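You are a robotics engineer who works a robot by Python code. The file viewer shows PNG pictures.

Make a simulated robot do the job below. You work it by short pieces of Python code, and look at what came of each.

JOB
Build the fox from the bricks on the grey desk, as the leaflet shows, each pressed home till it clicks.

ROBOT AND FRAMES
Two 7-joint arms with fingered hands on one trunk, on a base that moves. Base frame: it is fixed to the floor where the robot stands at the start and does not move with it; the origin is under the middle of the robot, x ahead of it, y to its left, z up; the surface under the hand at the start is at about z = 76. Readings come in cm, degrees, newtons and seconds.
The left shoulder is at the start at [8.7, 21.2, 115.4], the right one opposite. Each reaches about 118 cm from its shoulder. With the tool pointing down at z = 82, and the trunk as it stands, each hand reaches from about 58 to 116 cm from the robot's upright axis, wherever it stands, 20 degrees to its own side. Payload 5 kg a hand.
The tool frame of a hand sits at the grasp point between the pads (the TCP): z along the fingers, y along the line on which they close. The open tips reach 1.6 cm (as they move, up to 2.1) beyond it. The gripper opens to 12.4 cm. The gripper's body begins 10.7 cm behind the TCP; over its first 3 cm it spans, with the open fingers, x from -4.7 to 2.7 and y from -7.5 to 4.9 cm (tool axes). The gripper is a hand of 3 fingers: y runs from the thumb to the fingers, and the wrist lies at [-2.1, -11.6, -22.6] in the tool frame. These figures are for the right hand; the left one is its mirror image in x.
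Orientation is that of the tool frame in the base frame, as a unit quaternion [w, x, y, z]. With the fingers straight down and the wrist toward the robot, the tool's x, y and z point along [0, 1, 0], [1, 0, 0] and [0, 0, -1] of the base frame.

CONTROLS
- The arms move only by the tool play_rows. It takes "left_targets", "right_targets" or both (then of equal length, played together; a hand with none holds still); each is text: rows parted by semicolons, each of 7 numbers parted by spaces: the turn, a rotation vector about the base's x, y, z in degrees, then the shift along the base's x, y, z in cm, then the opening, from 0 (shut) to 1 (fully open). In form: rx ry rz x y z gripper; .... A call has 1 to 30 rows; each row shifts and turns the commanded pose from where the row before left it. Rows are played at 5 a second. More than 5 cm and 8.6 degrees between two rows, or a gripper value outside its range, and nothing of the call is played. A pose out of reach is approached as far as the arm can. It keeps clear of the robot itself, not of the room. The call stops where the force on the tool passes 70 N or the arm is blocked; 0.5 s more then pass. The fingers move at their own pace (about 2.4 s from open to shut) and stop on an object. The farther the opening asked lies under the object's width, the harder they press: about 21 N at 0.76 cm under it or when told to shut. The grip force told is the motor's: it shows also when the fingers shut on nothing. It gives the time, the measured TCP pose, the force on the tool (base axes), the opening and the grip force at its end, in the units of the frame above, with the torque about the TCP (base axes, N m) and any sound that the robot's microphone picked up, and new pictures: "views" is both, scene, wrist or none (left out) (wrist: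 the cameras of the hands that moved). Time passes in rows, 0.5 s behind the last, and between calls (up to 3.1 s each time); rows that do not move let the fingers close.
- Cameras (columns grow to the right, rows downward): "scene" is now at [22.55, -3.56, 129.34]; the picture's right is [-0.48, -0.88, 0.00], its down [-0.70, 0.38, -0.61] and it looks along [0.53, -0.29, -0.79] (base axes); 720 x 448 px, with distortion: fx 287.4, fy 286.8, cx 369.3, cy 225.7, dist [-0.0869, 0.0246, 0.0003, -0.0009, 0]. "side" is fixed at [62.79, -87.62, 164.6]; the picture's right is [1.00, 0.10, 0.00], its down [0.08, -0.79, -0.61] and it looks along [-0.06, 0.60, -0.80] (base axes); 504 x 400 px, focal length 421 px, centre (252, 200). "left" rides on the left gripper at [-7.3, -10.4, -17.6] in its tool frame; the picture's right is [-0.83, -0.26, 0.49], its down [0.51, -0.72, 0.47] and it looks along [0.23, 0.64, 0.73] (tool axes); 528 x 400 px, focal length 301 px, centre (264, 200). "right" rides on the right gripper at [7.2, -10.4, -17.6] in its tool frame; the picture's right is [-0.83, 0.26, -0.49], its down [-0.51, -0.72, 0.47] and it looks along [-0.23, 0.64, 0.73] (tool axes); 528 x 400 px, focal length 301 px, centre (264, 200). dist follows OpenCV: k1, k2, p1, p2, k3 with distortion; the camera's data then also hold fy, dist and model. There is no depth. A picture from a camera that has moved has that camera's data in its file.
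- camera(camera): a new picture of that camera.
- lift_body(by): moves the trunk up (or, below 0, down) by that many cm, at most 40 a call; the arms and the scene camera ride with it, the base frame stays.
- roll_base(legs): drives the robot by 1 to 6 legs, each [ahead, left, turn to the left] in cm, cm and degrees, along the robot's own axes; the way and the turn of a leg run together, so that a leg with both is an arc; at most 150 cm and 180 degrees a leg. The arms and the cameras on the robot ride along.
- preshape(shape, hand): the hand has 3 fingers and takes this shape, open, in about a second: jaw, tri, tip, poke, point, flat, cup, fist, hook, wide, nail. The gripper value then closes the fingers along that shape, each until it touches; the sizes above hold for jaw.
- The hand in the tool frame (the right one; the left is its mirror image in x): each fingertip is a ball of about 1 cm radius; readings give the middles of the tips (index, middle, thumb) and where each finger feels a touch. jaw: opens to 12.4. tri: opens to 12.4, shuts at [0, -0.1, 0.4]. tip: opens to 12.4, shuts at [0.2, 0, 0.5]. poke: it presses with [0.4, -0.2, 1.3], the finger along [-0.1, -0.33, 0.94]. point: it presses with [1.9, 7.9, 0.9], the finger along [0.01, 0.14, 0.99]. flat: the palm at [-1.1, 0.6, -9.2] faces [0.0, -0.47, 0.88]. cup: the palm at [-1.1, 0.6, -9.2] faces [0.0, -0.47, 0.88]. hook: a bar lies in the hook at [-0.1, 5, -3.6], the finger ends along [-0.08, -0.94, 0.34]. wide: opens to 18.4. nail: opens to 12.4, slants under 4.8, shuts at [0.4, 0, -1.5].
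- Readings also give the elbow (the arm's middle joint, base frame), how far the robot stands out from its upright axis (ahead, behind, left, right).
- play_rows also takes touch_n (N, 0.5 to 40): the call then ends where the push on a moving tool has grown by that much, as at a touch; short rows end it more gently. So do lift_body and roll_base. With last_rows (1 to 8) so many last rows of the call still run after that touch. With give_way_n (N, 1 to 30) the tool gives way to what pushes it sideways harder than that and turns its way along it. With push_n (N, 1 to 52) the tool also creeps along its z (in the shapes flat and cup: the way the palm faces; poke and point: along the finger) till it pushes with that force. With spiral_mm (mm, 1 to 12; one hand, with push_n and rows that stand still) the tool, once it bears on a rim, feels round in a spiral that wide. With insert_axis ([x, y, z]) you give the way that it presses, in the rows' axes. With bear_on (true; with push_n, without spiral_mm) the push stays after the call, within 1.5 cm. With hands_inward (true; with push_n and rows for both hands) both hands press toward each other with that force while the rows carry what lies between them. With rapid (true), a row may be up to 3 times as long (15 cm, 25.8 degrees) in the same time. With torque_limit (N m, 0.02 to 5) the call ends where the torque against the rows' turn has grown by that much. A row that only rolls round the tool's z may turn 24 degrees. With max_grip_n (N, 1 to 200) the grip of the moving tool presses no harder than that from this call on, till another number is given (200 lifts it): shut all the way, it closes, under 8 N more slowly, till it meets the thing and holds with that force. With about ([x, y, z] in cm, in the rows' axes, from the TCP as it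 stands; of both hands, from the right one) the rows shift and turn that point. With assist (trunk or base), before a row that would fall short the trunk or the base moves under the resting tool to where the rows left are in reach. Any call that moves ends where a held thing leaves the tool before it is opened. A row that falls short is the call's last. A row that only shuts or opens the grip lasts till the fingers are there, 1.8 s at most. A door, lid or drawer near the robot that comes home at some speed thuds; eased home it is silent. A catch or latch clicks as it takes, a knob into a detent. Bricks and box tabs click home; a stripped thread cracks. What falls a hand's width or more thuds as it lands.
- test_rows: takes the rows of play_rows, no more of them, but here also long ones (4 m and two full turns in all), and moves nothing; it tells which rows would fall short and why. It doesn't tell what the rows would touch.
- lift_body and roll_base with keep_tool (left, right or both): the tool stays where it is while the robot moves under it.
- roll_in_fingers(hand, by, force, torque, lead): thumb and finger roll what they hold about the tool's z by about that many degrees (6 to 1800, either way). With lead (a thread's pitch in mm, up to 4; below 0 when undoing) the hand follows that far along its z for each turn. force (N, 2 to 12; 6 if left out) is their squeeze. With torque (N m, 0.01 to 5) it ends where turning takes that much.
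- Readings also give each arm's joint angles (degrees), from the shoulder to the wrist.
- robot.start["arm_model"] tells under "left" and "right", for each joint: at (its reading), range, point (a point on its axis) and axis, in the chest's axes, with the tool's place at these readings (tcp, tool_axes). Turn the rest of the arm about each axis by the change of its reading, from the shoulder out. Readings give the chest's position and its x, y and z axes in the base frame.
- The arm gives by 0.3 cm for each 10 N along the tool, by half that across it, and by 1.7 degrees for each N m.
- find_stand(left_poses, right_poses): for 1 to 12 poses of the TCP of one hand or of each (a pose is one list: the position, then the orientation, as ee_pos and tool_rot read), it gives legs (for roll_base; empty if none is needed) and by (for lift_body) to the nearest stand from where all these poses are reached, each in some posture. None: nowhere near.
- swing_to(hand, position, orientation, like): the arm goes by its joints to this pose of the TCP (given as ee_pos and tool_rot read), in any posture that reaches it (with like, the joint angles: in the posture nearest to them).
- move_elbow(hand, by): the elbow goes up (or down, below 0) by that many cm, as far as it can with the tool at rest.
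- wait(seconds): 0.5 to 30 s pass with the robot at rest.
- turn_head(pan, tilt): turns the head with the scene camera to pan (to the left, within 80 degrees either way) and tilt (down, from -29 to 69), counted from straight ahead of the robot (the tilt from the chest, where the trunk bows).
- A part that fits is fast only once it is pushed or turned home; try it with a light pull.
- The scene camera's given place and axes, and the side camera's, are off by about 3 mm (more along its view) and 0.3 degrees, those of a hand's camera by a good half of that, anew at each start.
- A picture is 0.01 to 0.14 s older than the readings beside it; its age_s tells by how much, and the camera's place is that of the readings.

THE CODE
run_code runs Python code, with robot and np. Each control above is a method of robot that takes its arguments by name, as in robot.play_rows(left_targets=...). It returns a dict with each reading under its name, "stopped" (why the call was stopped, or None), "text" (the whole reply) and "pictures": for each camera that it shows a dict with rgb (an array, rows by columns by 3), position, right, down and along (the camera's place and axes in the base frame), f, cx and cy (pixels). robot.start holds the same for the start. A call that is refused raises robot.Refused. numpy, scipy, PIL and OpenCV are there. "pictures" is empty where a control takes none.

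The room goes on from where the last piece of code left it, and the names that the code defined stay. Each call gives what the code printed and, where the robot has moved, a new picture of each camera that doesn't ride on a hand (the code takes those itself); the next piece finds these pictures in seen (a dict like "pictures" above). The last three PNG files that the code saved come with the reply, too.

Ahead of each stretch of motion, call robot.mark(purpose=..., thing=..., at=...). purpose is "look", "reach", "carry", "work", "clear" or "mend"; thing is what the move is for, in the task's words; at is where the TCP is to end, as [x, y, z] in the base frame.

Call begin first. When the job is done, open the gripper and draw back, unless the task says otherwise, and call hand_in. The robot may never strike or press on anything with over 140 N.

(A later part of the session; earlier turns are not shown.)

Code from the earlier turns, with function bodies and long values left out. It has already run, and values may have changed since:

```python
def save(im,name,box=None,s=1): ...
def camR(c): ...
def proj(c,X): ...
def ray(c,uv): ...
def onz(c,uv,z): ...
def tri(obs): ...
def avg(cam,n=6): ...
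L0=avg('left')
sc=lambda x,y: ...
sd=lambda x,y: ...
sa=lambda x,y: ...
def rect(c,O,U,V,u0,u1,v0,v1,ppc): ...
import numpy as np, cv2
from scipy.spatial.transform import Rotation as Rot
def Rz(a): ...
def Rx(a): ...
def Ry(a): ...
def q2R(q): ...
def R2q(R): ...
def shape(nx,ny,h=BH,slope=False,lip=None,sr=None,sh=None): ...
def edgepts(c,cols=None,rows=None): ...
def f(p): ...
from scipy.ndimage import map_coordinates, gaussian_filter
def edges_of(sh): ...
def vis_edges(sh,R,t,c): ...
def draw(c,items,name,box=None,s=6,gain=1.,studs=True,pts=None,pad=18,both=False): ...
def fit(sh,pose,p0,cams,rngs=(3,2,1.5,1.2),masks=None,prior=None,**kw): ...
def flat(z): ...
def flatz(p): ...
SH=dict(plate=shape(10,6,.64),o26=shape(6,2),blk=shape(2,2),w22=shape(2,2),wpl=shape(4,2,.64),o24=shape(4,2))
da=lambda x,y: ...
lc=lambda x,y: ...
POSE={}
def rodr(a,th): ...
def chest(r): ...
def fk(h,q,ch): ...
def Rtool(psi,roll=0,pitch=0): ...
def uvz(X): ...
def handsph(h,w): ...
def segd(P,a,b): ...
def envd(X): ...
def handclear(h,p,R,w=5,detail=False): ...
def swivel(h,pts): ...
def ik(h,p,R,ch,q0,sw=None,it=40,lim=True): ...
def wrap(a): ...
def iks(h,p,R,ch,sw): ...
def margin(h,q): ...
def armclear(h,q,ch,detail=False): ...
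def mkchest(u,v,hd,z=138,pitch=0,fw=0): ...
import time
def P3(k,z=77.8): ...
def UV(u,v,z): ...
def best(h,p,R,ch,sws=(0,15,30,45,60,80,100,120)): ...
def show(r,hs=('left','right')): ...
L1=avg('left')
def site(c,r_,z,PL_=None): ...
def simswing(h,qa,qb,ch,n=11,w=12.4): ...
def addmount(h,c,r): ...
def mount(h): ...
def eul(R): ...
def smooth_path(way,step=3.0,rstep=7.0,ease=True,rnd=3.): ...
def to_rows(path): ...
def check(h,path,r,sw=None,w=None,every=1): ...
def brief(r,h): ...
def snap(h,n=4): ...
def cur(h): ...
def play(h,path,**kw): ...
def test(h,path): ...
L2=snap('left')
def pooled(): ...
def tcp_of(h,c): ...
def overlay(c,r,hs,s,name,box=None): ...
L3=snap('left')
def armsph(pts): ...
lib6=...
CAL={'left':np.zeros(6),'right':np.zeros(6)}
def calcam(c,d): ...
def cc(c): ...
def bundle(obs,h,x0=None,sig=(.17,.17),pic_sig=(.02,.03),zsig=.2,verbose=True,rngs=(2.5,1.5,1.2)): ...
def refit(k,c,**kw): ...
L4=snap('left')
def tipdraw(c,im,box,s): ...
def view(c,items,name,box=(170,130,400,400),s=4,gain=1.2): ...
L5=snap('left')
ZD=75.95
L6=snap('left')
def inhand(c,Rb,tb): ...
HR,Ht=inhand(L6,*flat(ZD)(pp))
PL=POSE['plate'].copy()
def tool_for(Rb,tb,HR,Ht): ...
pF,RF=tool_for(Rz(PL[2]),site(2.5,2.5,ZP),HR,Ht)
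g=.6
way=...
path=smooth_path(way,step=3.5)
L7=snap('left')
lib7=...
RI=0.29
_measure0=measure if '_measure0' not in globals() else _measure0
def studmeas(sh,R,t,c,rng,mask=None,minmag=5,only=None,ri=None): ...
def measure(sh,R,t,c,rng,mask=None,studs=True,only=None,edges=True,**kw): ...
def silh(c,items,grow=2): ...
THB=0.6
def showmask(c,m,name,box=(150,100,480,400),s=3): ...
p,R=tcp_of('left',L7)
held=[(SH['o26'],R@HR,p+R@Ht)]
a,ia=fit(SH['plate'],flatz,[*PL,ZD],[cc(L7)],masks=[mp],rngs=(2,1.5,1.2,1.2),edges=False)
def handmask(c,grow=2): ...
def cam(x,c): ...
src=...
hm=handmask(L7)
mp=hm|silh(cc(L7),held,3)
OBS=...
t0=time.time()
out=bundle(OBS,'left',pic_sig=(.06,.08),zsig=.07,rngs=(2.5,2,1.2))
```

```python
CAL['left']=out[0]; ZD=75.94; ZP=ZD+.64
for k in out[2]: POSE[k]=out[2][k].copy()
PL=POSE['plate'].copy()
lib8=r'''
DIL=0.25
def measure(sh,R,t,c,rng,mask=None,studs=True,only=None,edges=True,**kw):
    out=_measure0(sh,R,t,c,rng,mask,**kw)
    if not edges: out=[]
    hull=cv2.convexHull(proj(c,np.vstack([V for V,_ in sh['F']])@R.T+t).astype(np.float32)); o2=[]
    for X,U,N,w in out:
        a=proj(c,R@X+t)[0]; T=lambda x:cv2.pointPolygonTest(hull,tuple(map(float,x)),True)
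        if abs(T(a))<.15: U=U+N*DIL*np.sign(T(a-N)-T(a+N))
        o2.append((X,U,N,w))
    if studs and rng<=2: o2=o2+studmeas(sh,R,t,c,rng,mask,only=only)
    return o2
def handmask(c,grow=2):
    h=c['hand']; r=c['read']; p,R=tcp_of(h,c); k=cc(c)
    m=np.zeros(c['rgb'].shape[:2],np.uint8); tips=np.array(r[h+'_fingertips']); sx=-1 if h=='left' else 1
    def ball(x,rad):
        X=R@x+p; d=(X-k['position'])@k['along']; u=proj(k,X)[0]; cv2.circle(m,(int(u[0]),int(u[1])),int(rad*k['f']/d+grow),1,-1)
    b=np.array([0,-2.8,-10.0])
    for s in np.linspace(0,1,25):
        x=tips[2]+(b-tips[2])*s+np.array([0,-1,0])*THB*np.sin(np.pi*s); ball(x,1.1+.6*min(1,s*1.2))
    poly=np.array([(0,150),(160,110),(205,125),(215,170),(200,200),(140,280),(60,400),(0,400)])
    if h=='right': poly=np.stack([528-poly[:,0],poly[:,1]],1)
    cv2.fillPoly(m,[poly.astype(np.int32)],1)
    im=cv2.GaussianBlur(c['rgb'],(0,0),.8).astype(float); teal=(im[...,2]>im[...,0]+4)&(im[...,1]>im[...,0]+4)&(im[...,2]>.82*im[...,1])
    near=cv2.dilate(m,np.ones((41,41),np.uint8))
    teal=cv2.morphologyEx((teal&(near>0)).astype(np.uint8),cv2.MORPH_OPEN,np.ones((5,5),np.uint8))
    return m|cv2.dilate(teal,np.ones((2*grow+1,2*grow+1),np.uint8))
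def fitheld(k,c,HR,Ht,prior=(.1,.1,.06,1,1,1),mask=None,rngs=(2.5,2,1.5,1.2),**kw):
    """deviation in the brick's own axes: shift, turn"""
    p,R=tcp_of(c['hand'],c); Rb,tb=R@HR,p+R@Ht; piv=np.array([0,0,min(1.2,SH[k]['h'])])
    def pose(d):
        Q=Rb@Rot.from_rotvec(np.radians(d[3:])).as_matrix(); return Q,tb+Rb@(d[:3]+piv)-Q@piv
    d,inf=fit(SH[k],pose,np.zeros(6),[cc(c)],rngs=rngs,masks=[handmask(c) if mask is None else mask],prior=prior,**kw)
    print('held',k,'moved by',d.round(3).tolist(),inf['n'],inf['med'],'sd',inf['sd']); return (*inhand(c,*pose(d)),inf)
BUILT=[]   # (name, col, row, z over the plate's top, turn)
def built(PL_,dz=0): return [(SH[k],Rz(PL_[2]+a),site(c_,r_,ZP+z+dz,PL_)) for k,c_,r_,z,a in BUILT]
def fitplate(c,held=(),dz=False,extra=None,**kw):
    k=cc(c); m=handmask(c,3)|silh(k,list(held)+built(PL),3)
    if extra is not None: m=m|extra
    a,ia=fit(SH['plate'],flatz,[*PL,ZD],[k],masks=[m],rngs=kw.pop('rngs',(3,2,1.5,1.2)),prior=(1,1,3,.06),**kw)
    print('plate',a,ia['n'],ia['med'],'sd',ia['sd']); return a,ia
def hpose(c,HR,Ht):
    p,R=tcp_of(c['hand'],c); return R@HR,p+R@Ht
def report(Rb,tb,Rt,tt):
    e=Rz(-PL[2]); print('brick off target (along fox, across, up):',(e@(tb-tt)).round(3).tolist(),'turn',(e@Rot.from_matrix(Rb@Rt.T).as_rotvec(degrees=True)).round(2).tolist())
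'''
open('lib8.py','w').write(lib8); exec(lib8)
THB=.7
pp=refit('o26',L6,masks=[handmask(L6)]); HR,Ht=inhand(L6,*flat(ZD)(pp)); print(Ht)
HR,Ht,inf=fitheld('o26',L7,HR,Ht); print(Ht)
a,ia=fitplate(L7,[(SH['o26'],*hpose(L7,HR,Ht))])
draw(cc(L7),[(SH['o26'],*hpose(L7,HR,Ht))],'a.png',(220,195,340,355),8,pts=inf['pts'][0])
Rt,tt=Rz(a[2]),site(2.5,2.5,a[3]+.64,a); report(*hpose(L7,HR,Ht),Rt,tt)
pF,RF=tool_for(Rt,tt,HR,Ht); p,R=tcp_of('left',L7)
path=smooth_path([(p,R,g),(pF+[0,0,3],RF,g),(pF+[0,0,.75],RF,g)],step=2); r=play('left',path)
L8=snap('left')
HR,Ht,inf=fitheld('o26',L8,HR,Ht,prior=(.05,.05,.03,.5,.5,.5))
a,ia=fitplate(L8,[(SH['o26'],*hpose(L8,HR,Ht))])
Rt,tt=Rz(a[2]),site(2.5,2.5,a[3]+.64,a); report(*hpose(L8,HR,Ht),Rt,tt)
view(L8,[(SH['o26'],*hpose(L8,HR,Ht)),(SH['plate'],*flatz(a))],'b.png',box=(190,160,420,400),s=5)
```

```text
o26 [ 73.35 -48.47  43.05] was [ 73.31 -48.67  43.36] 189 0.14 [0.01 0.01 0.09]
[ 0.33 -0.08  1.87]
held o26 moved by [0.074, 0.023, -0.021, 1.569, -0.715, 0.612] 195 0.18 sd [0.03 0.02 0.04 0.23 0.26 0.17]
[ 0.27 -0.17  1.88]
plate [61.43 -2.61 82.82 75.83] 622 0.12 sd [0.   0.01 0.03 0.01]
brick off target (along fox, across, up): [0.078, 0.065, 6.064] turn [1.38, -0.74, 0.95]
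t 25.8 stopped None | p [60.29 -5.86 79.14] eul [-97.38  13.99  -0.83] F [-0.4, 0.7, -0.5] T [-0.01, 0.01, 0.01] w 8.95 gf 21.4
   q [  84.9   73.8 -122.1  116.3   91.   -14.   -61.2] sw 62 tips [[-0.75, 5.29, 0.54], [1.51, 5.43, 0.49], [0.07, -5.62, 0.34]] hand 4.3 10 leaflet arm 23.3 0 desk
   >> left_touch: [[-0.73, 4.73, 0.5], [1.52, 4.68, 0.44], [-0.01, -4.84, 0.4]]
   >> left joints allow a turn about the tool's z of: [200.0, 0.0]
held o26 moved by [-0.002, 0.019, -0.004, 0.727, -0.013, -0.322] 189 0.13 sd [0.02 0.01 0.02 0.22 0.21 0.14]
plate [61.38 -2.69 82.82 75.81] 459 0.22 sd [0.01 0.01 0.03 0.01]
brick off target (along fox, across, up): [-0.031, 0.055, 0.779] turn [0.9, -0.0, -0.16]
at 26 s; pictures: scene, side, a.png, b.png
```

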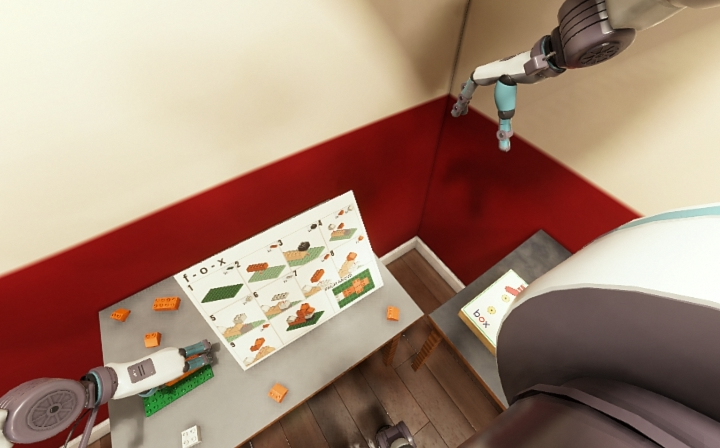

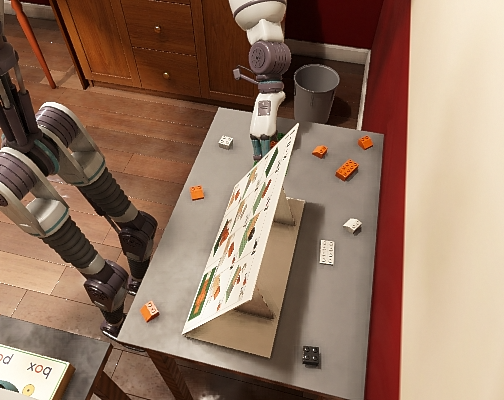

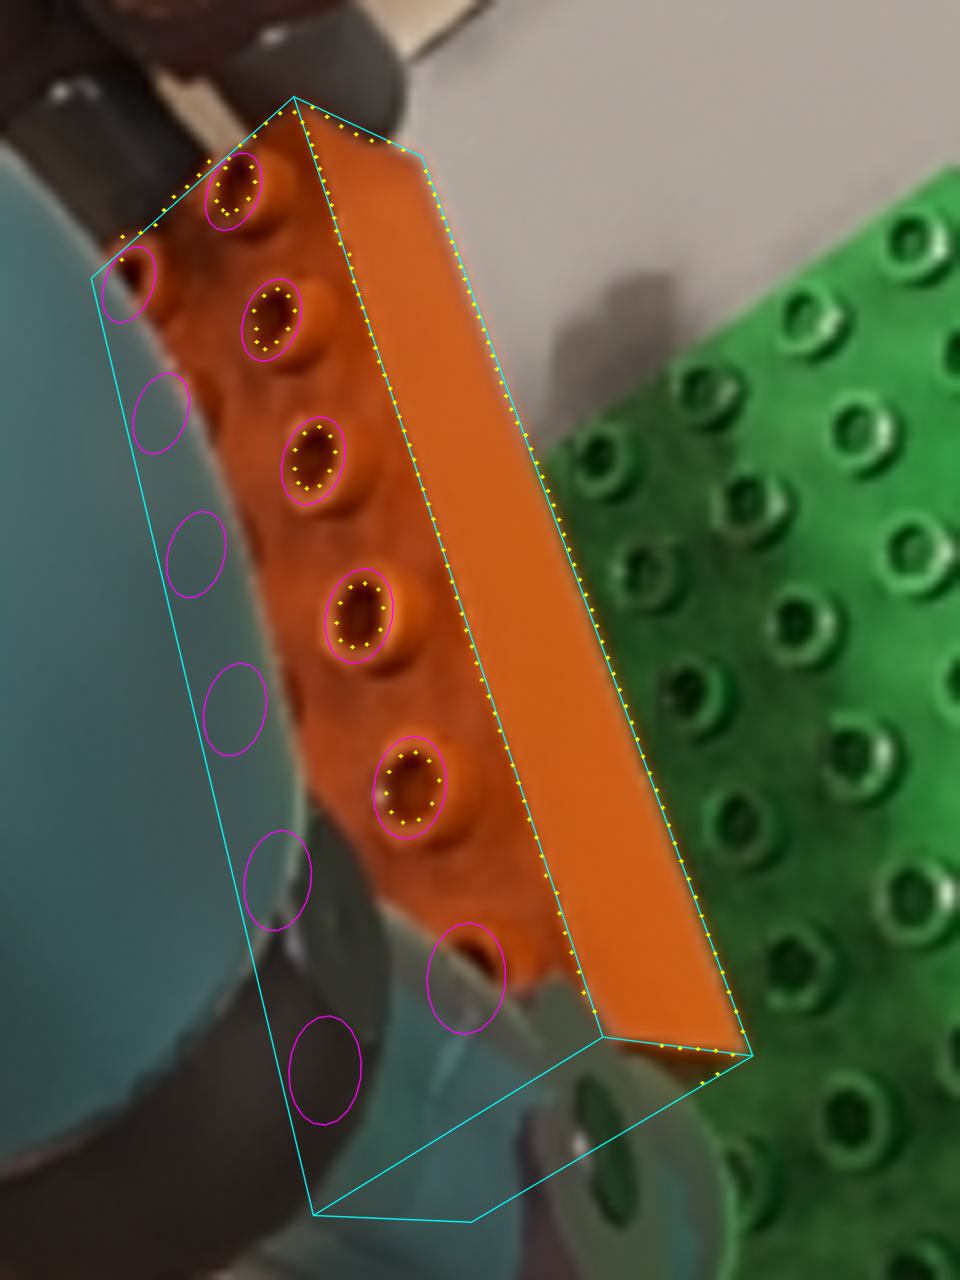

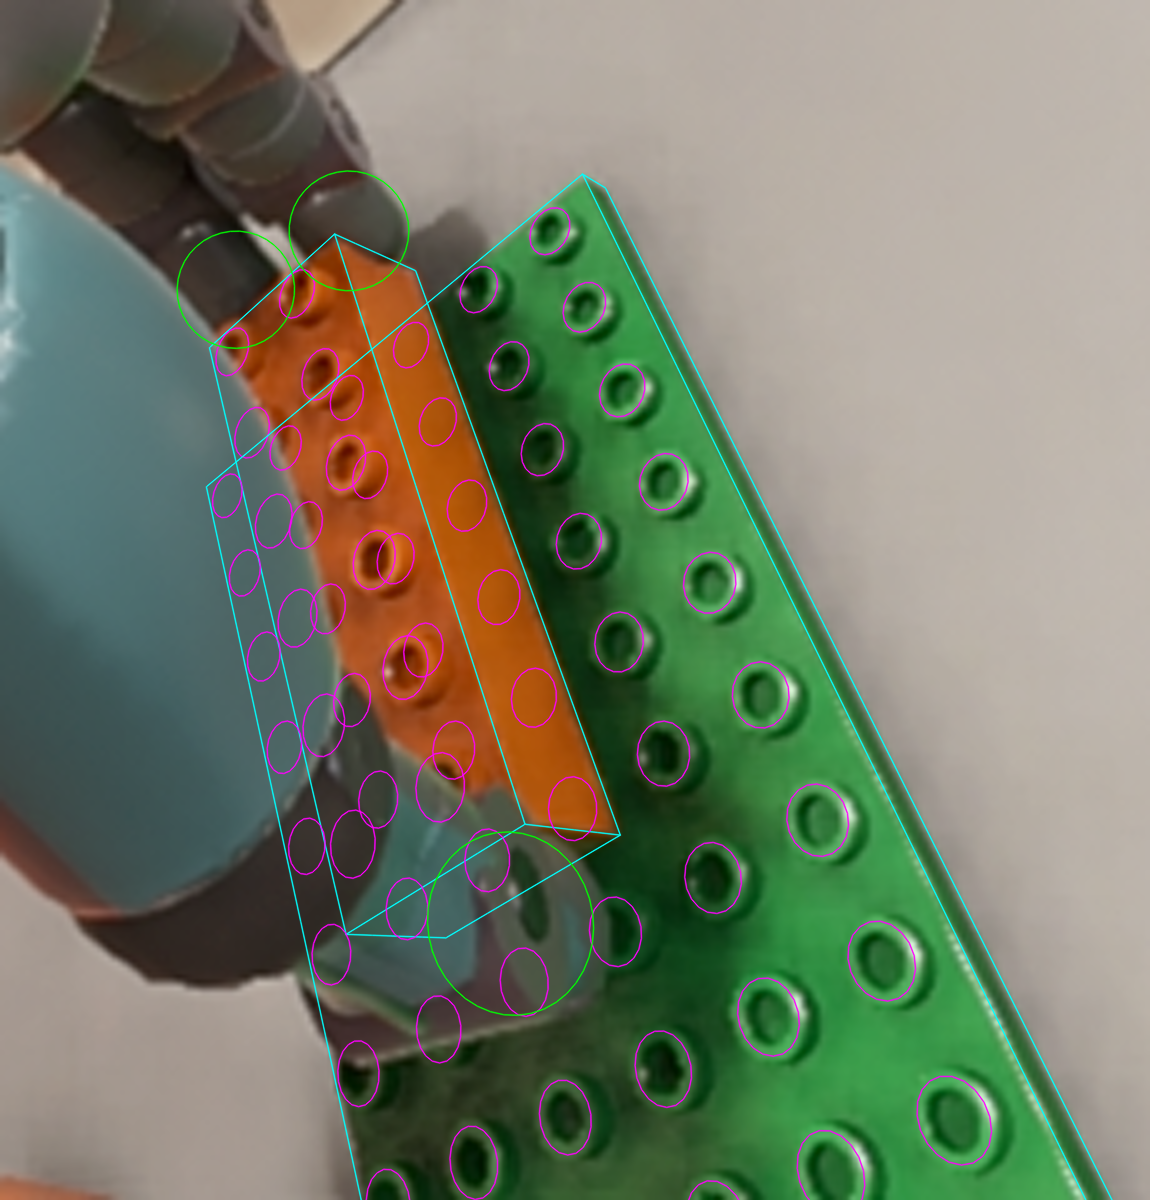

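```python
pp=refit('o26',L6,masks=[handmask(L6)]); HR0,Ht0=inhand(L6,*flat(ZD)(pp))
for c in (L6,L7,L8): fitheld('o26',c,HR0,Ht0,prior=(.2,.2,.2,2,2,2))
for c in (L3,L4,L5):
    q_=refit('o26',c,masks=[handmask(c)]); fitheld('o26',c,*inhand(c,*flat(ZD)(q_)),prior=(.2,.2,.2,2,2,2))
# apparent height of the plate and the bricks against the camera's distance
for nm,k,c,m in [('L1','plate',L1,None),('L0','plate',L0,None),('L2','o26',L2,None),('L2','wpl',L2,None),('L3','o26',L3,None),('L3','wpl',L3,None),('L4','o26',L4,handmask(L4)),('L0','o24',L0,None),('L7','plate',L7,mp)]:
    for e in (True,False):
        try:
            a_,ia=fit(SH[k],flatz,[*POSE[k],ZD],[cc(c)],masks=[m],rngs=(2,1.5,1.2),edges=e)
            print(nm,k,'edges' if e else 'studs',a_,ia['n'],ia['sd'][3].round(2),'cam height %.1f'%(c['position'][2]-76))
        except Exception as ex: pass
```

```text
o26 [ 73.35 -48.47  43.05] was [ 73.31 -48.67  43.36] 189 0.14 [0.01 0.01 0.09]
held o26 moved by [-0.041, -0.046, -0.085, 0.765, -0.017, -0.074] 190 0.12 sd [0.04 0.03 0.05 0.27 0.33 0.22]
held o26 moved by [0.078, 0.027, -0.018, 1.681, -0.815, 0.659] 195 0.18 sd [0.04 0.03 0.05 0.25 0.32 0.21]
held o26 moved by [0.032, 0.009, -0.084, 2.613, -0.328, 0.023] 188 0.12 sd [0.04 0.03 0.05 0.27 0.34 0.23]
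o26 [ 73.24 -48.65  43.28] was [ 73.31 -48.67  43.36] 288 0.14 [0.01 0.01 0.1 ]
held o26 moved by [0.027, 0.025, 0.063, -0.921, -0.272, 0.174] 287 0.14 sd [0.02 0.02 0.05 0.32 0.32 0.16]
o26 [ 73.44 -48.67  43.62] was [ 73.31 -48.67  43.36] 310 0.21 [0.   0.   0.08]
held o26 moved by [-0.055, -0.074, -0.118, -0.967, 0.027, -0.193] 315 0.13 sd [0.02 0.02 0.03 0.19 0.21 0.12]
o26 [ 73.32 -48.67  43.41] was [ 73.31 -48.67  43.36] 200 0.15 [0.01 0.01 0.08]
held o26 moved by [-0.095, -0.089, -0.164, 1.023, 0.415, -0.381] 200 0.09 sd [0.03 0.03 0.05 0.24 0.29 0.19]
L1 plate edges [61.56 -2.67 82.94 76.2 ] 153 0.1 cam height 63.8
L1 plate studs [61.54 -2.9  83.15 74.69] 54 0.72 cam height 63.8
L0 plate edges [61.27 -2.55 82.88 75.92] 331 0.04 cam height 44.0
L0 plate studs [61.26 -2.54 82.87 75.98] 238 0.06 cam height 44.0
L2 o26 edges [ 73.15 -48.21  42.8   76.43] 90 0.2 cam height 51.6
L2 wpl edges [ 75.87 -34.24  86.84  76.73] 84 0.2 cam height 51.6
L3 o26 edges [ 73.24 -48.64  43.28  75.96] 288 0.04 cam height 31.4
L3 o26 studs [ 73.25 -48.69  43.39  75.89] 120 0.09 cam height 31.4
L3 wpl edges [ 76.   -34.63  87.01  76.  ] 171 0.06 cam height 31.4
L3 wpl studs [ 76.02 -34.67  86.91  75.79] 50 0.16 cam height 31.4
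L4 o26 edges [ 73.45 -48.76  43.4   75.81] 315 0.02 cam height 20.1
L4 o26 studs [ 73.45 -48.78  43.49  75.8 ] 109 0.05 cam height 20.1
L0 o24 edges [81.61 -7.85 52.9  76.09] 92 0.15 cam height 44.0
L7 plate edges [61.43 -2.61 82.82 75.82] 623 0.02 cam height 23.8
L7 plate studs [61.42 -2.61 82.78 75.85] 370 0.02 cam height 23.8
at 26 s; pictures: none, as the robot has not moved
```

```python
HR,Ht,inf=fitheld('o26',L8,HR0,Ht0,prior=(.2,.2,.2,.8,.6,1))
Rt,tt=Rz(a[2]),site(2.5,2.5,a[3]+.64,a); report(*hpose(L8,HR,Ht),Rt,tt)
pF,RF=tool_for(Rt,tt,HR,Ht); p,R=tcp_of('left',L8); print(pF-p,eul(RF),eul(R))
robot.mark(purpose='work',thing='orange 2x6 brick',at=pF.round(1).tolist())
path=[(p,R,g)]+[(pF+[0,0,z],RF,g) for z in (.62,.5,.4,.3,.2,.1,0,-.1)]
r=play('left',path,touch_n=4)
L9=snap('left')
HR9,Ht9,inf=fitheld('o26',L9,HR,Ht,prior=(.1,.1,.1,1,1,1))
a,ia=fitplate(L9,[(SH['o26'],*hpose(L9,HR9,Ht9))])
Rt,tt=Rz(a[2]),site(2.5,2.5,a[3]+.64,a); report(*hpose(L9,HR9,Ht9),Rt,tt); print(tcp_of('left',L9)[0]-pF)
view(L9,[(SH['o26'],*hpose(L9,HR9,Ht9)),(SH['plate'],*flatz(a))],'b.png',box=(190,160,420,400),s=5)
```

```text
held o26 moved by [0.036, 0.018, -0.066, 2.305, -0.251, -0.004] 190 0.15 sd [0.03 0.03 0.05 0.26 0.29 0.2 ]
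brick off target (along fox, across, up): [-0.076, 0.03, 0.739] turn [0.91, 0.46, -0.46]
[ 0.01  0.05 -0.75] [-97.08  15.02  -0.39] [-97.54  14.12  -0.85]
t 27.3 stopped stopped in row 5 (left hand): the force on the tool changed by as much as was asked; the commanded pose now lies on the row's line, as far along as the tool got | p [60.28 -5.84 78.85] eul [-97.    14.99  -0.47] F [-0.1, 0.1, 0.8] T [0.08, 0.04, -0.02] w 8.83 gf 20.8
   q [  83.3   74.2 -120.6  116.8   85.1  -13.4  -56.3] sw 62 tips [[-0.75, 5.29, 0.54], [1.51, 5.43, 0.49], [0.0, -5.61, 0.25]] hand 4.4 10 leaflet arm 23.1 0 desk
   >> left_touch: [[-0.78, 4.78, 0.52], [1.52, 4.69, 0.45], [-0.07, -4.9, 0.3]]
   >> left joints allow a turn about the tool's z of: [200.0, 0.0]
   >> stopped in row 5 (left hand): the force on the tool changed by as much as was asked; the commanded pose now lies on the row's line, as far along as the tool got
held o26 moved by [-0.022, 0.02, -0.001, 0.999, -0.121, 0.197] 189 0.12 sd [0.03 0.03 0.05 0.28 0.28 0.2 ]
plate [61.45 -2.65 82.79 75.84] 464 0.21 sd [0.01 0.01 0.03 0.01]
brick off target (along fox, across, up): [-0.004, 0.019, 0.512] turn [0.94, -0.1, 0.31]
[0.09 0.06 0.54]
at 27 s; pictures: scene, side, b.png
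```

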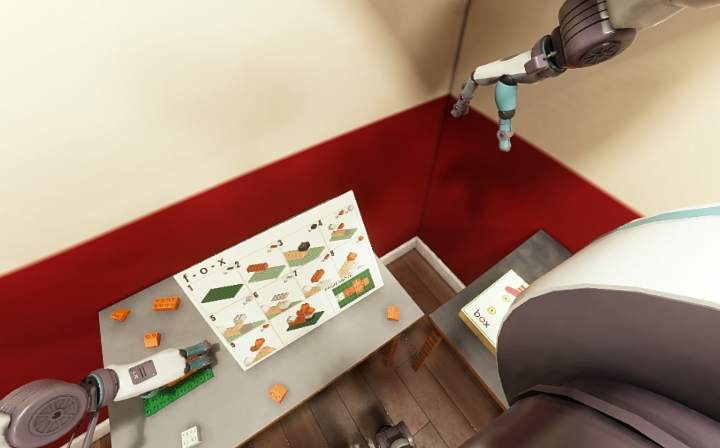

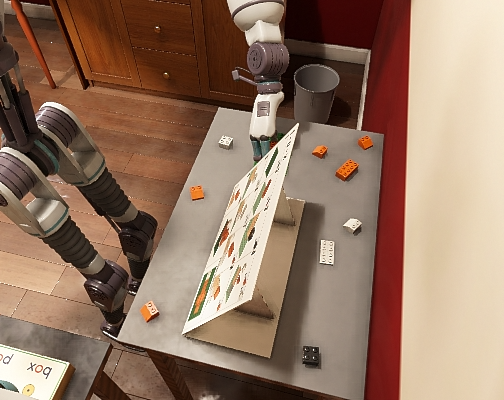

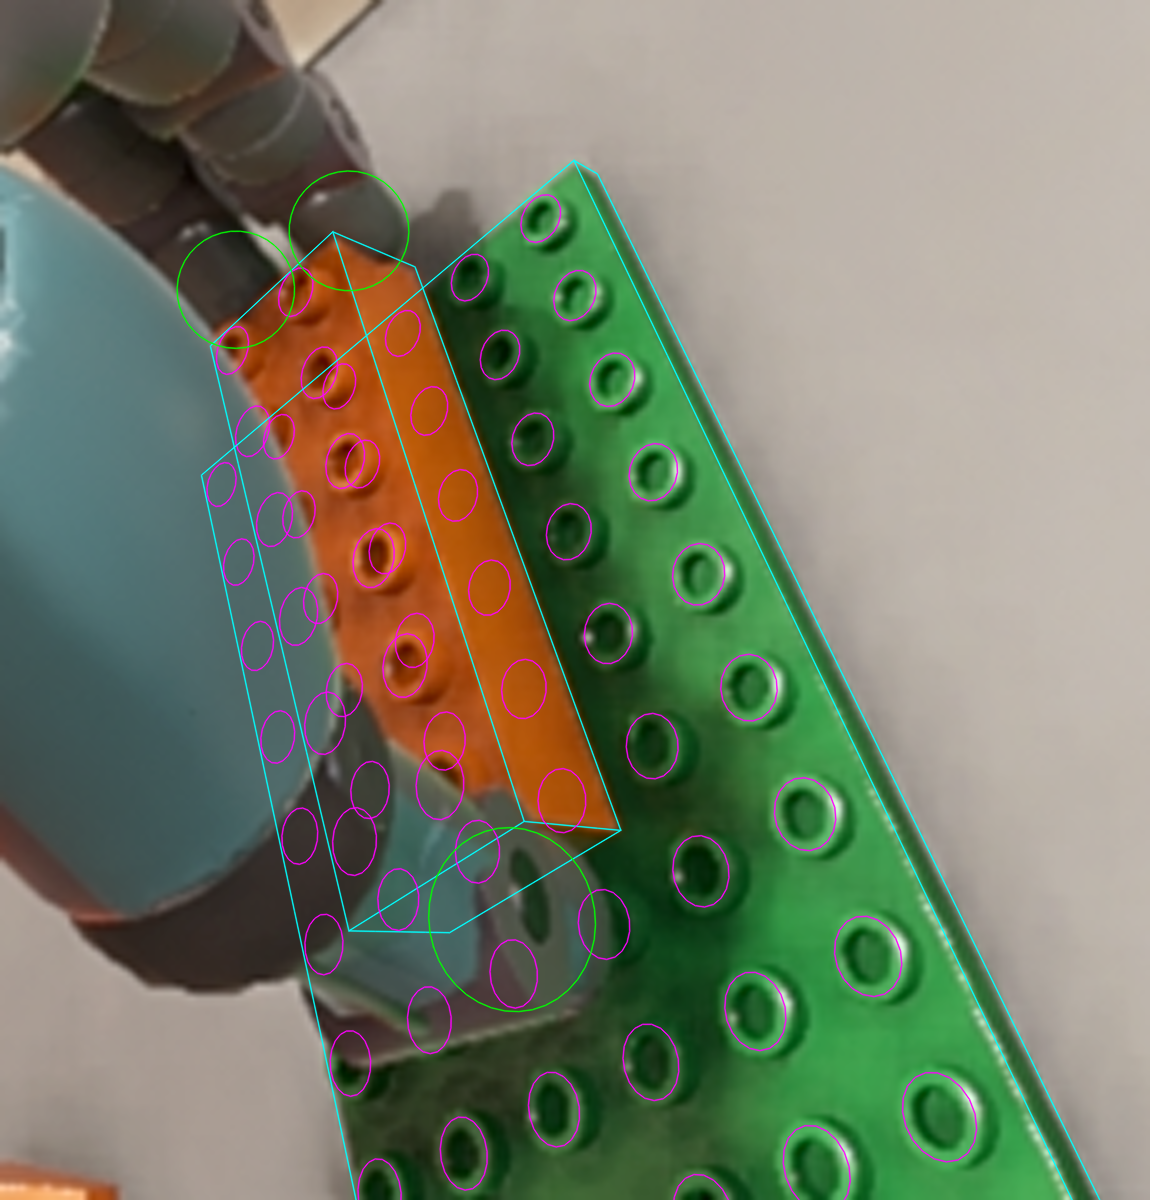

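```python
r=robot.play_rows(left_targets='; '.join(['0 0 0 0 0 0 0.6']*5),push_n=35,spiral_mm=2,insert_axis=[0,0,-1]); brief(r,'left')
L10=snap('left')
HR10,Ht10,inf=fitheld('o26',L10,HR9,Ht9,prior=(.2,.2,.2,2,2,2),rngs=(4,3,2,1.5,1.2))
a,ia=fitplate(L10,[(SH['o26'],*hpose(L10,HR10,Ht10))])
Rt,tt=Rz(a[2]),site(2.5,2.5,a[3]+.64,a); report(*hpose(L10,HR10,Ht10),Rt,tt); print(tcp_of('left',L10)[0]-pF)
view(L10,[(SH['o26'],Rt,tt),(SH['plate'],*flatz(a))],'b.png',box=(190,160,420,400),s=5)
```

```text
t 44.5 stopped None | p [60.24 -5.71 78.66] eul [-97.12  15.12  -0.44] F [1.3, -0.1, 1.0] T [0.02, 0.0, -0.03] w 9.0 gf 21.2
   q [  80.9   74.6 -118.   116.7   84.5  -14.1  -56.4] sw 63 tips [[-0.75, 5.29, 0.54], [1.51, 5.43, 0.49], [-0.02, -5.73, 0.36]] hand 4.5 10 leaflet arm 22.9 0 desk
   >> left_mean force: [-0.23, 0.34, 5.24]
   >> left_touch: [[-0.78, 4.53, 0.43], [1.47, 4.54, 0.43], [0.05, -4.94, 0.39]]
   >> right_mean force: [0.0, -0.07, 0.01]
   >> left joints allow a turn about the tool's z of: [200.0, 0.0]
   >> the left tool went since the first touch: [-0.08, 0.12, -0.07]
held o26 moved by [0.038, -0.009, -0.002, -0.158, 0.256, 0.136] 193 0.09 sd [0.04 0.04 0.06 0.3  0.34 0.24]
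plate [61.36 -2.53 83.18 75.85] 464 0.22 sd [0.01 0.01 0.03 0.01]
brick off target (along fox, across, up): [0.046, 0.1, 0.381] turn [0.73, 0.11, -0.05]
[-0.06  0.2   0.42]
at 44 s; pictures: scene, side, b.png
```

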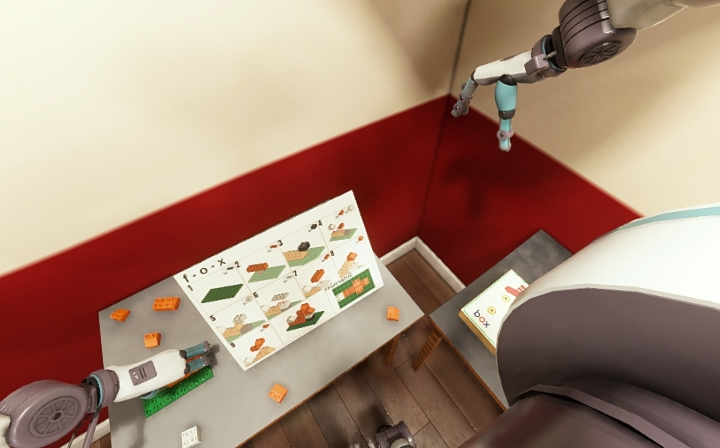

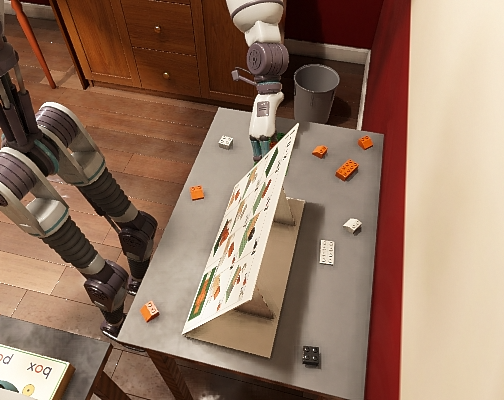

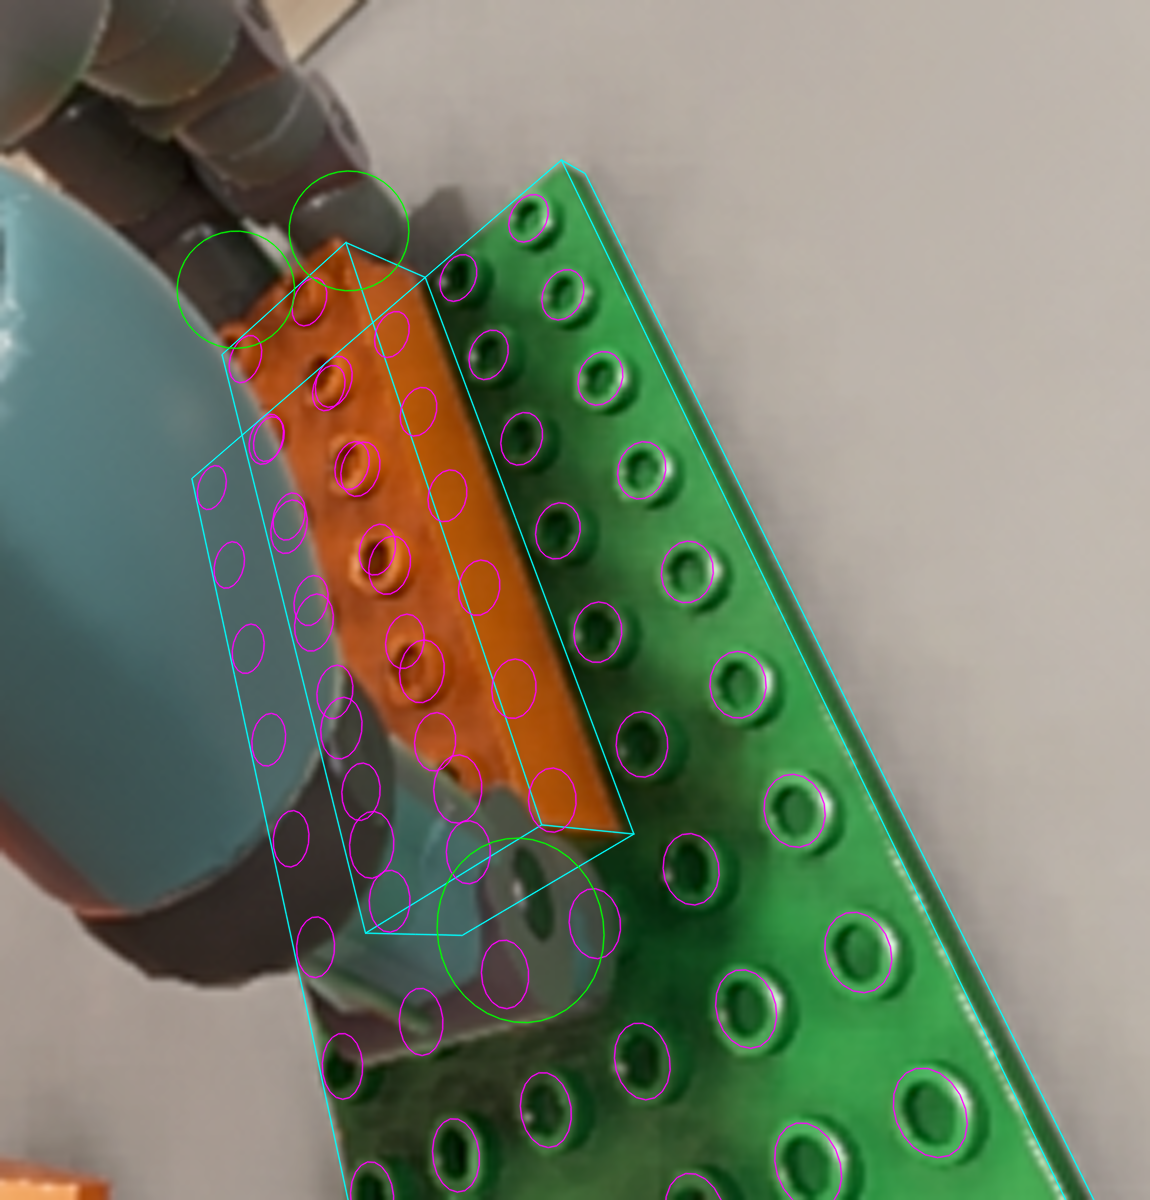

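```python
PL=a[:3].copy(); HR,Ht=HR10,Ht10
Rb,tb=hpose(L10,HR,Ht); p,R=tcp_of('left',L10)
d=tt-tb; d[2]=0; print(d)
p1=p+d*.85
path=[(p,R,g),(p+[0,0,.12],R,g),(p1+[0,0,.12],R,g)]+[(p1+[0,0,-z],R,g) for z in np.arange(0,1.75,.15)]
r=play('left',path,touch_n=32)
L11=snap('left')
HR10,Ht10,inf=fitheld('o26',L11,HR,Ht,prior=(.2,.2,.2,2,2,2),rngs=(4,3,2,1.5,1.2))
a,ia=fitplate(L11,[(SH['o26'],*hpose(L11,HR10,Ht10))])
Rt,tt=Rz(a[2]),site(2.5,2.5,a[3]+.64,a); report(*hpose(L11,HR10,Ht10),Rt,tt); print(tcp_of('left',L11)[0]-pF)
view(L11,[(SH['o26'],Rt,tt),(SH['plate'],*flatz(a))],'b.png',box=(190,160,420,400),s=5)
```

```text
[ 0.09 -0.06  0.  ]
t 47.6 stopped None | p [60.32 -5.88 78.24] eul [-96.84  15.55  -0.11] F [-3.6, -0.2, 28.5] T [0.39, -0.08, 0.19] w 8.73 gf 21.0
   q [  80.    74.  -117.6  116.1   82.7  -13.4  -54.7] sw 63 tips [[-0.8, 5.29, 0.46], [1.54, 5.31, 0.5], [0.12, -5.72, 0.27]] hand 4.3 11 desk arm 22.5 0 desk
   >> left_touch: [[-0.77, 4.6, 0.56], [1.54, 4.63, 0.54], [0.11, -5.06, 0.51]]
   >> left joints allow a turn about the tool's z of: [200.0, 0.0]
held o26 moved by [-0.038, -0.081, 0.374, -0.076, 0.694, -0.762] 178 0.08 sd [0.04 0.04 0.06 0.33 0.39 0.28]
plate [61.49 -2.65 83.25 75.74] 436 0.23 sd [0.01 0.01 0.03 0.01]
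brick off target (along fox, across, up): [-0.044, 0.047, 0.255] turn [0.21, 0.74, -0.55]
[ 0.02  0.04 -0.19]
at 48 s; pictures: scene, side, b.png
```

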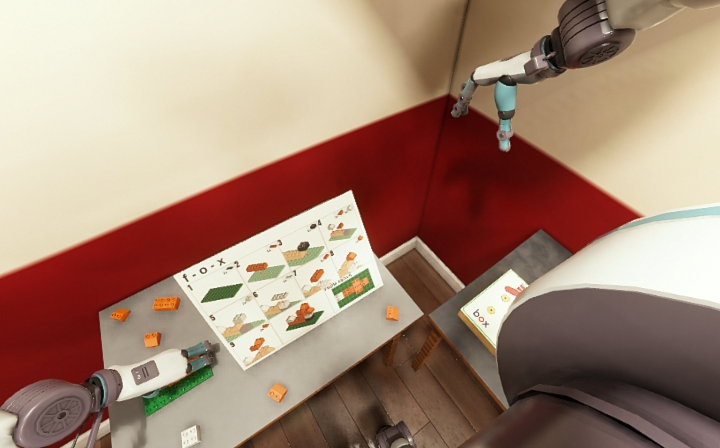

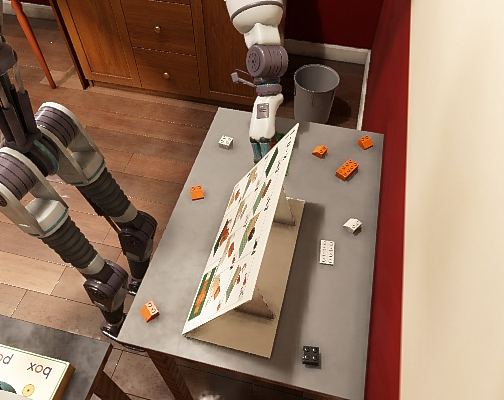

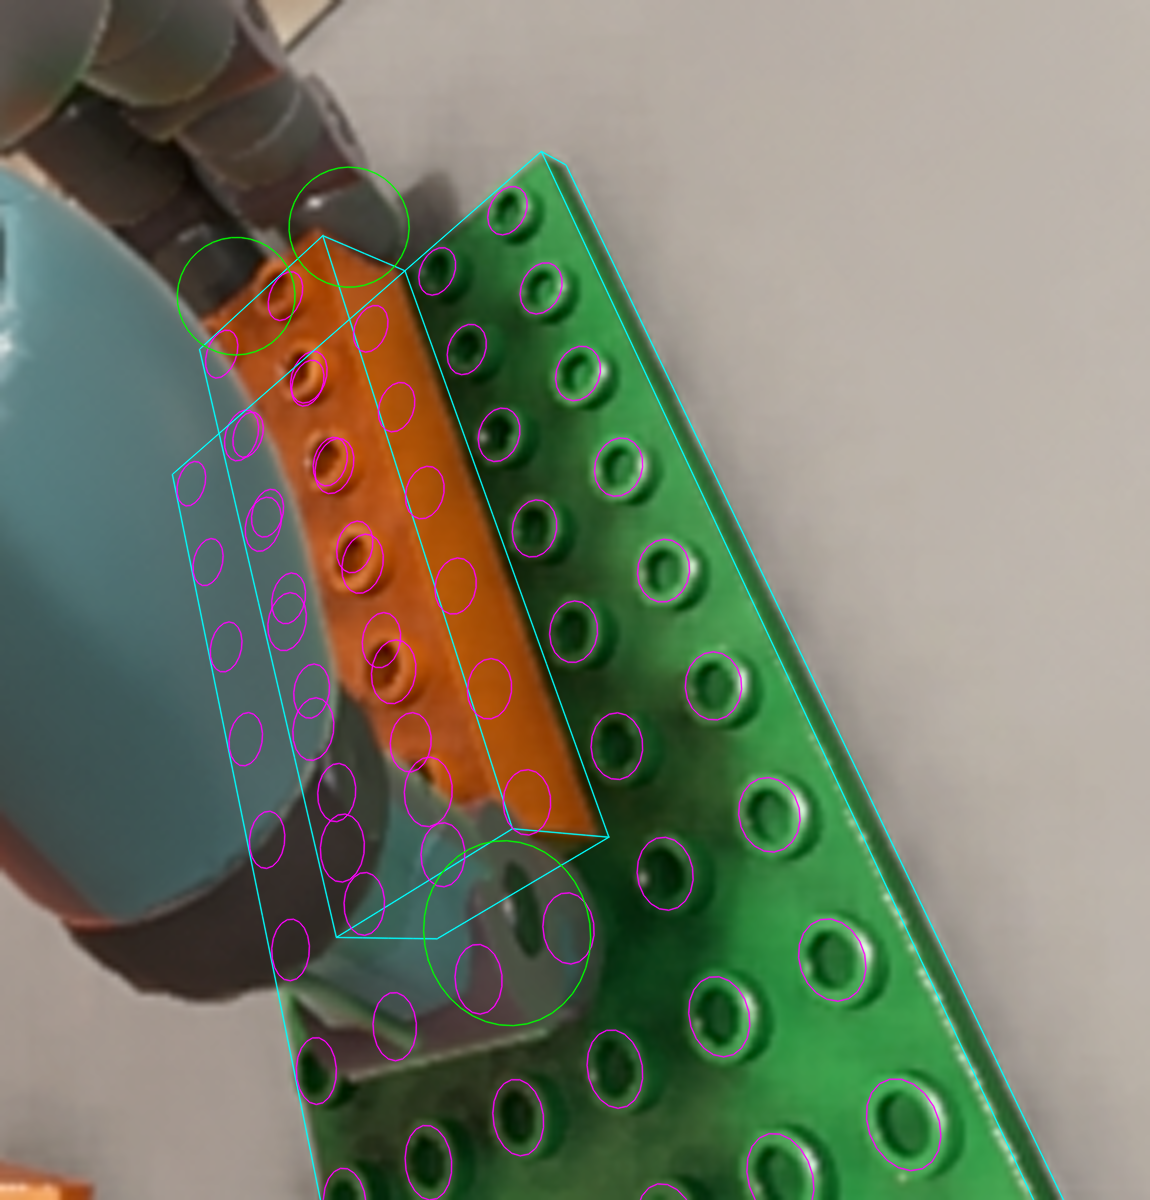

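```python
pc=path[-1][0]; Rc=path[-1][1]   # commanded pose
PL=a[:3].copy()
Rp=Rtool(PL[2]-180,0); xh=Rp[:,0]
top=site(2.5,2.5,ZP+.3+1.92+.36)     # stud tops
pt=top+[0,0,1.5]-0.3*xh
pu=pc+[0,0,1.15]
rows=to_rows([(pc,Rc,g),(pc+[0,0,.6],Rc,g),(pu,Rc,g),(pu+[0,0,.05],Rc,.82),(pu+[0,0,.15],Rc,.87)])
rows+=to_rows(smooth_path([(pu+[0,0,.15],Rc,.87),(np.r_[pu[:2],pt[2]+.7],Rtool(PL[2]-180,8),.87),(pt+[0,0,.8],Rp,.6),(pt+[0,0,.6],Rp,.22)],step=1.5,rnd=2))
print(len(rows))
r=robot.play_rows(left_targets='; '.join(rows)); brief(r,'left')
L12=snap('left'); print(tcp_of('left',L12)[0],pt)
a,ia=fitplate(L12,[(SH['o26'],Rz(PL[2]),site(2.5,2.5,ZP+.3))])
Rt,tt=Rz(a[2]),site(2.5,2.5,a[3]+.64,a)
h1=fitheld('o26',L12,*inhand(L12,Rt,tt+[0,0,.25]),prior=(.2,.2,.2,2,2,2),rngs=(3,2,1.5,1.2)); report(*hpose(L12,*h1[:2]),Rt,tt)
view(L12,[(SH['o26'],*hpose(L12,*h1[:2]))],'b.png',box=(190,160,420,400),s=5)
```

```text
16
t 54.3 stopped None | p [60.87 -5.83 81.29] eul [-97.    -0.01   0.11] F [0.2, 0.2, -0.3] T [-0.04, 0.01, -0.01] w 2.73 gf 0.2
   q [  84.2   72.  -114.3  111.8  109.2  -30.8  -66.6] sw 67 tips [[-0.94, 2.29, 0.59], [1.47, 2.38, 0.44], [-0.05, -2.44, 0.31]] hand 5.4 10 leaflet arm 22.7 0 leaflet
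   >> left joints allow a turn about the tool's z of: [180.0, -10.0]
[60.94 -5.86 81.39] [60.82 -5.79 80.66]
plate [61.42 -3.17 83.26 75.93] 348 0.33 sd [0.   0.01 0.04 0.03]
held o26 moved by [0.188, 0.089, 0.22, -1.302, -0.741, 0.115] 203 0.1 sd [0.02 0.01 0.04 0.21 0.28 0.12]
brick off target (along fox, across, up): [0.204, 0.062, 0.47] turn [-1.3, -0.74, 0.11]
at 54 s; pictures: scene, side, b.png
```

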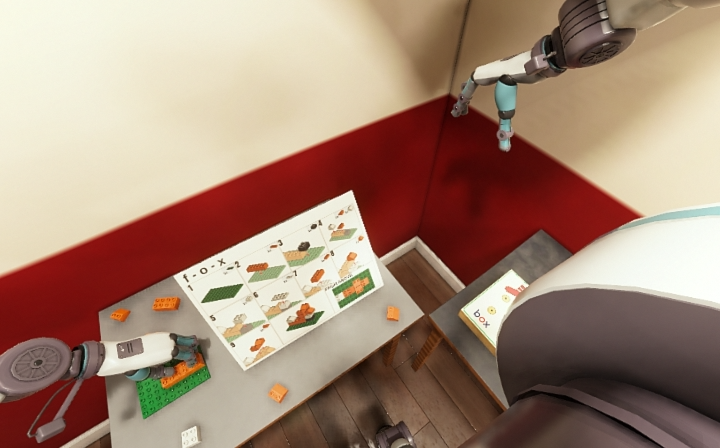

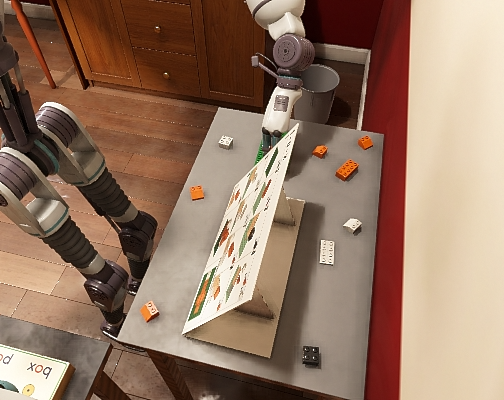

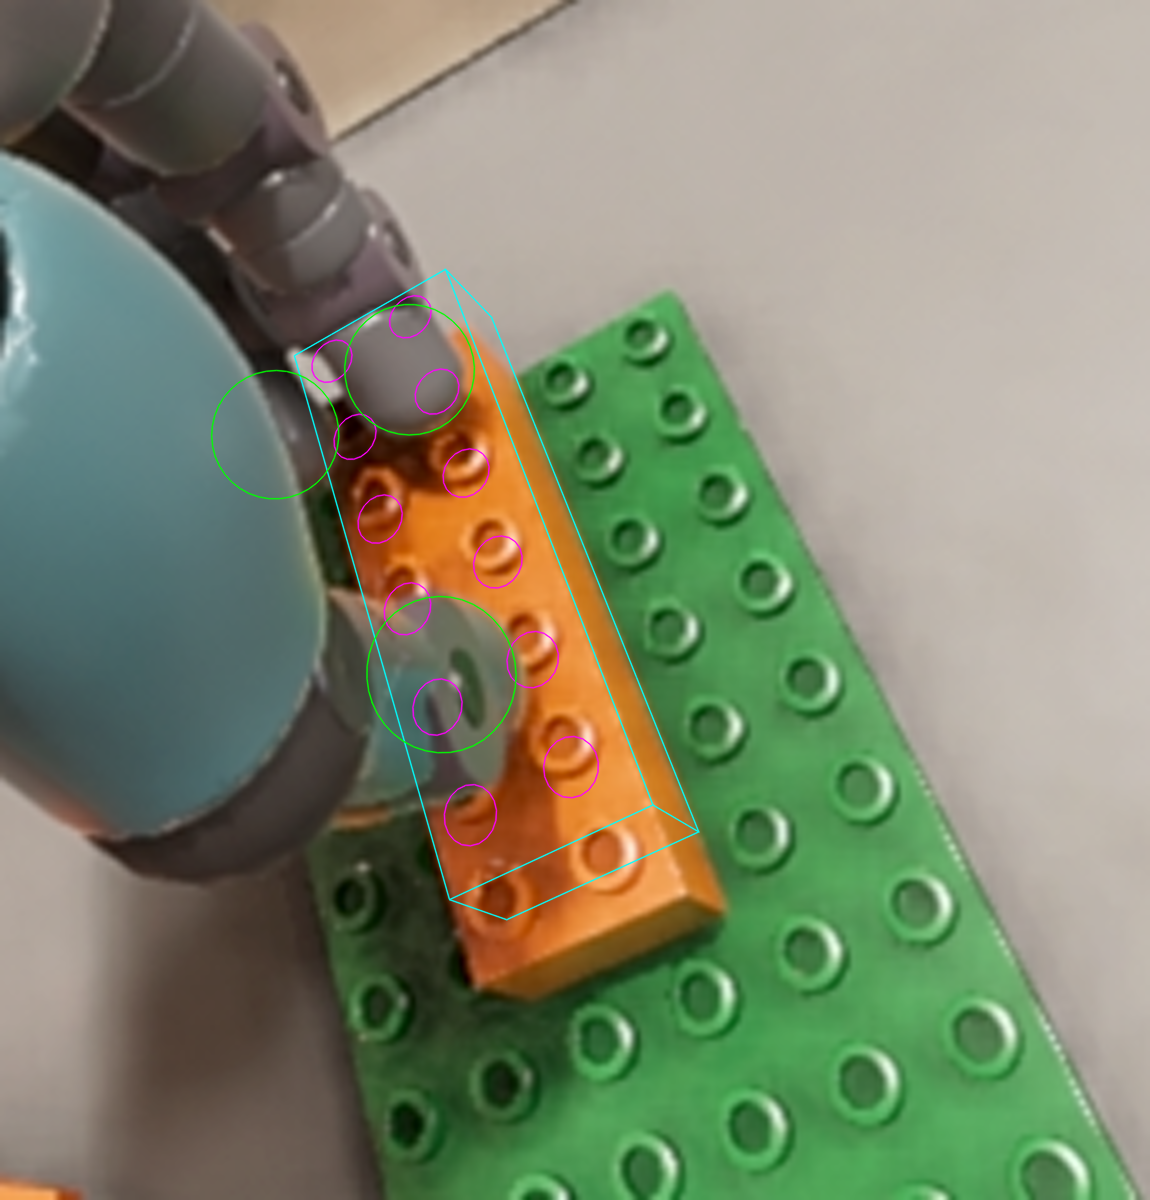

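```python
def findplate(c,held=(),span=2.0,heldfun=None):
    global PL
    k=cc(c); im=cv2.GaussianBlur(c['rgb'],(0,0),.8).astype(float); green=(im[...,1]>1.25*im[...,0])&(im[...,1]>1.2*im[...,2])
    grey=(np.ptp(im,axis=2)<.2*im.max(2))&(im.max(2)>90); m=handmask(c,3)|silh(k,list(held),3); best=None
    for dx in np.arange(-span,span+.01,.2):
        for dy in np.arange(-span,span+.01,.2):
            for da in (-3,-1.5,0,1.5,3):
                q=PL+[dx,dy,da]; s=silh(k,[(shape(10,6,.64,sh=0),*flat(ZD)(q))],0)>0
                sc_=(s&green&(m==0)).sum()-(s&grey&(m==0)).sum()
                if best is None or sc_>best[0]: best=(sc_,q)
    PL=best[1]; print('coarse',PL)
PLold=PL.copy(); findplate(L12,span=1.6)
a,ia=fitplate(L12,[(SH['o26'],Rz(PL[2]),site(2.5,2.5,ZP+.3))]); PL=a[:3].copy()
Rt,tt=Rz(a[2]),site(2.5,2.5,a[3]+.64,a)
mk=handmask(L12); cv2.circle(mk,(271,232),17,1,-1); cv2.circle(mk,(245,246),17,1,-1); cv2.circle(mk,(262,212),18,1,-1)
h1=fitheld('o26',L12,*inhand(L12,Rt,tt+[0,0,.25]),prior=(.3,.3,.3,3,3,3),rngs=(4,3,2,1.5,1.2),mask=mk); report(*hpose(L12,*h1[:2]),Rt,tt)
view(L12,[(SH['o26'],*hpose(L12,*h1[:2])),(SH['plate'],*flatz(a))],'b.png',box=(190,160,430,400),s=5)
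```

```text
coarse [61.69 -1.85 83.25]
plate [61.57 -1.89 83.26 75.97] 491 0.14 sd [0.   0.01 0.03 0.01]
held o26 moved by [0.032, 0.076, 0.136, -1.327, -0.062, -0.069] 236 0.07 sd [0.01 0.01 0.03 0.18 0.19 0.08]
brick off target (along fox, across, up): [0.033, 0.048, 0.386] turn [-1.33, -0.06, -0.07]
at 54 s; pictures: b.png
```

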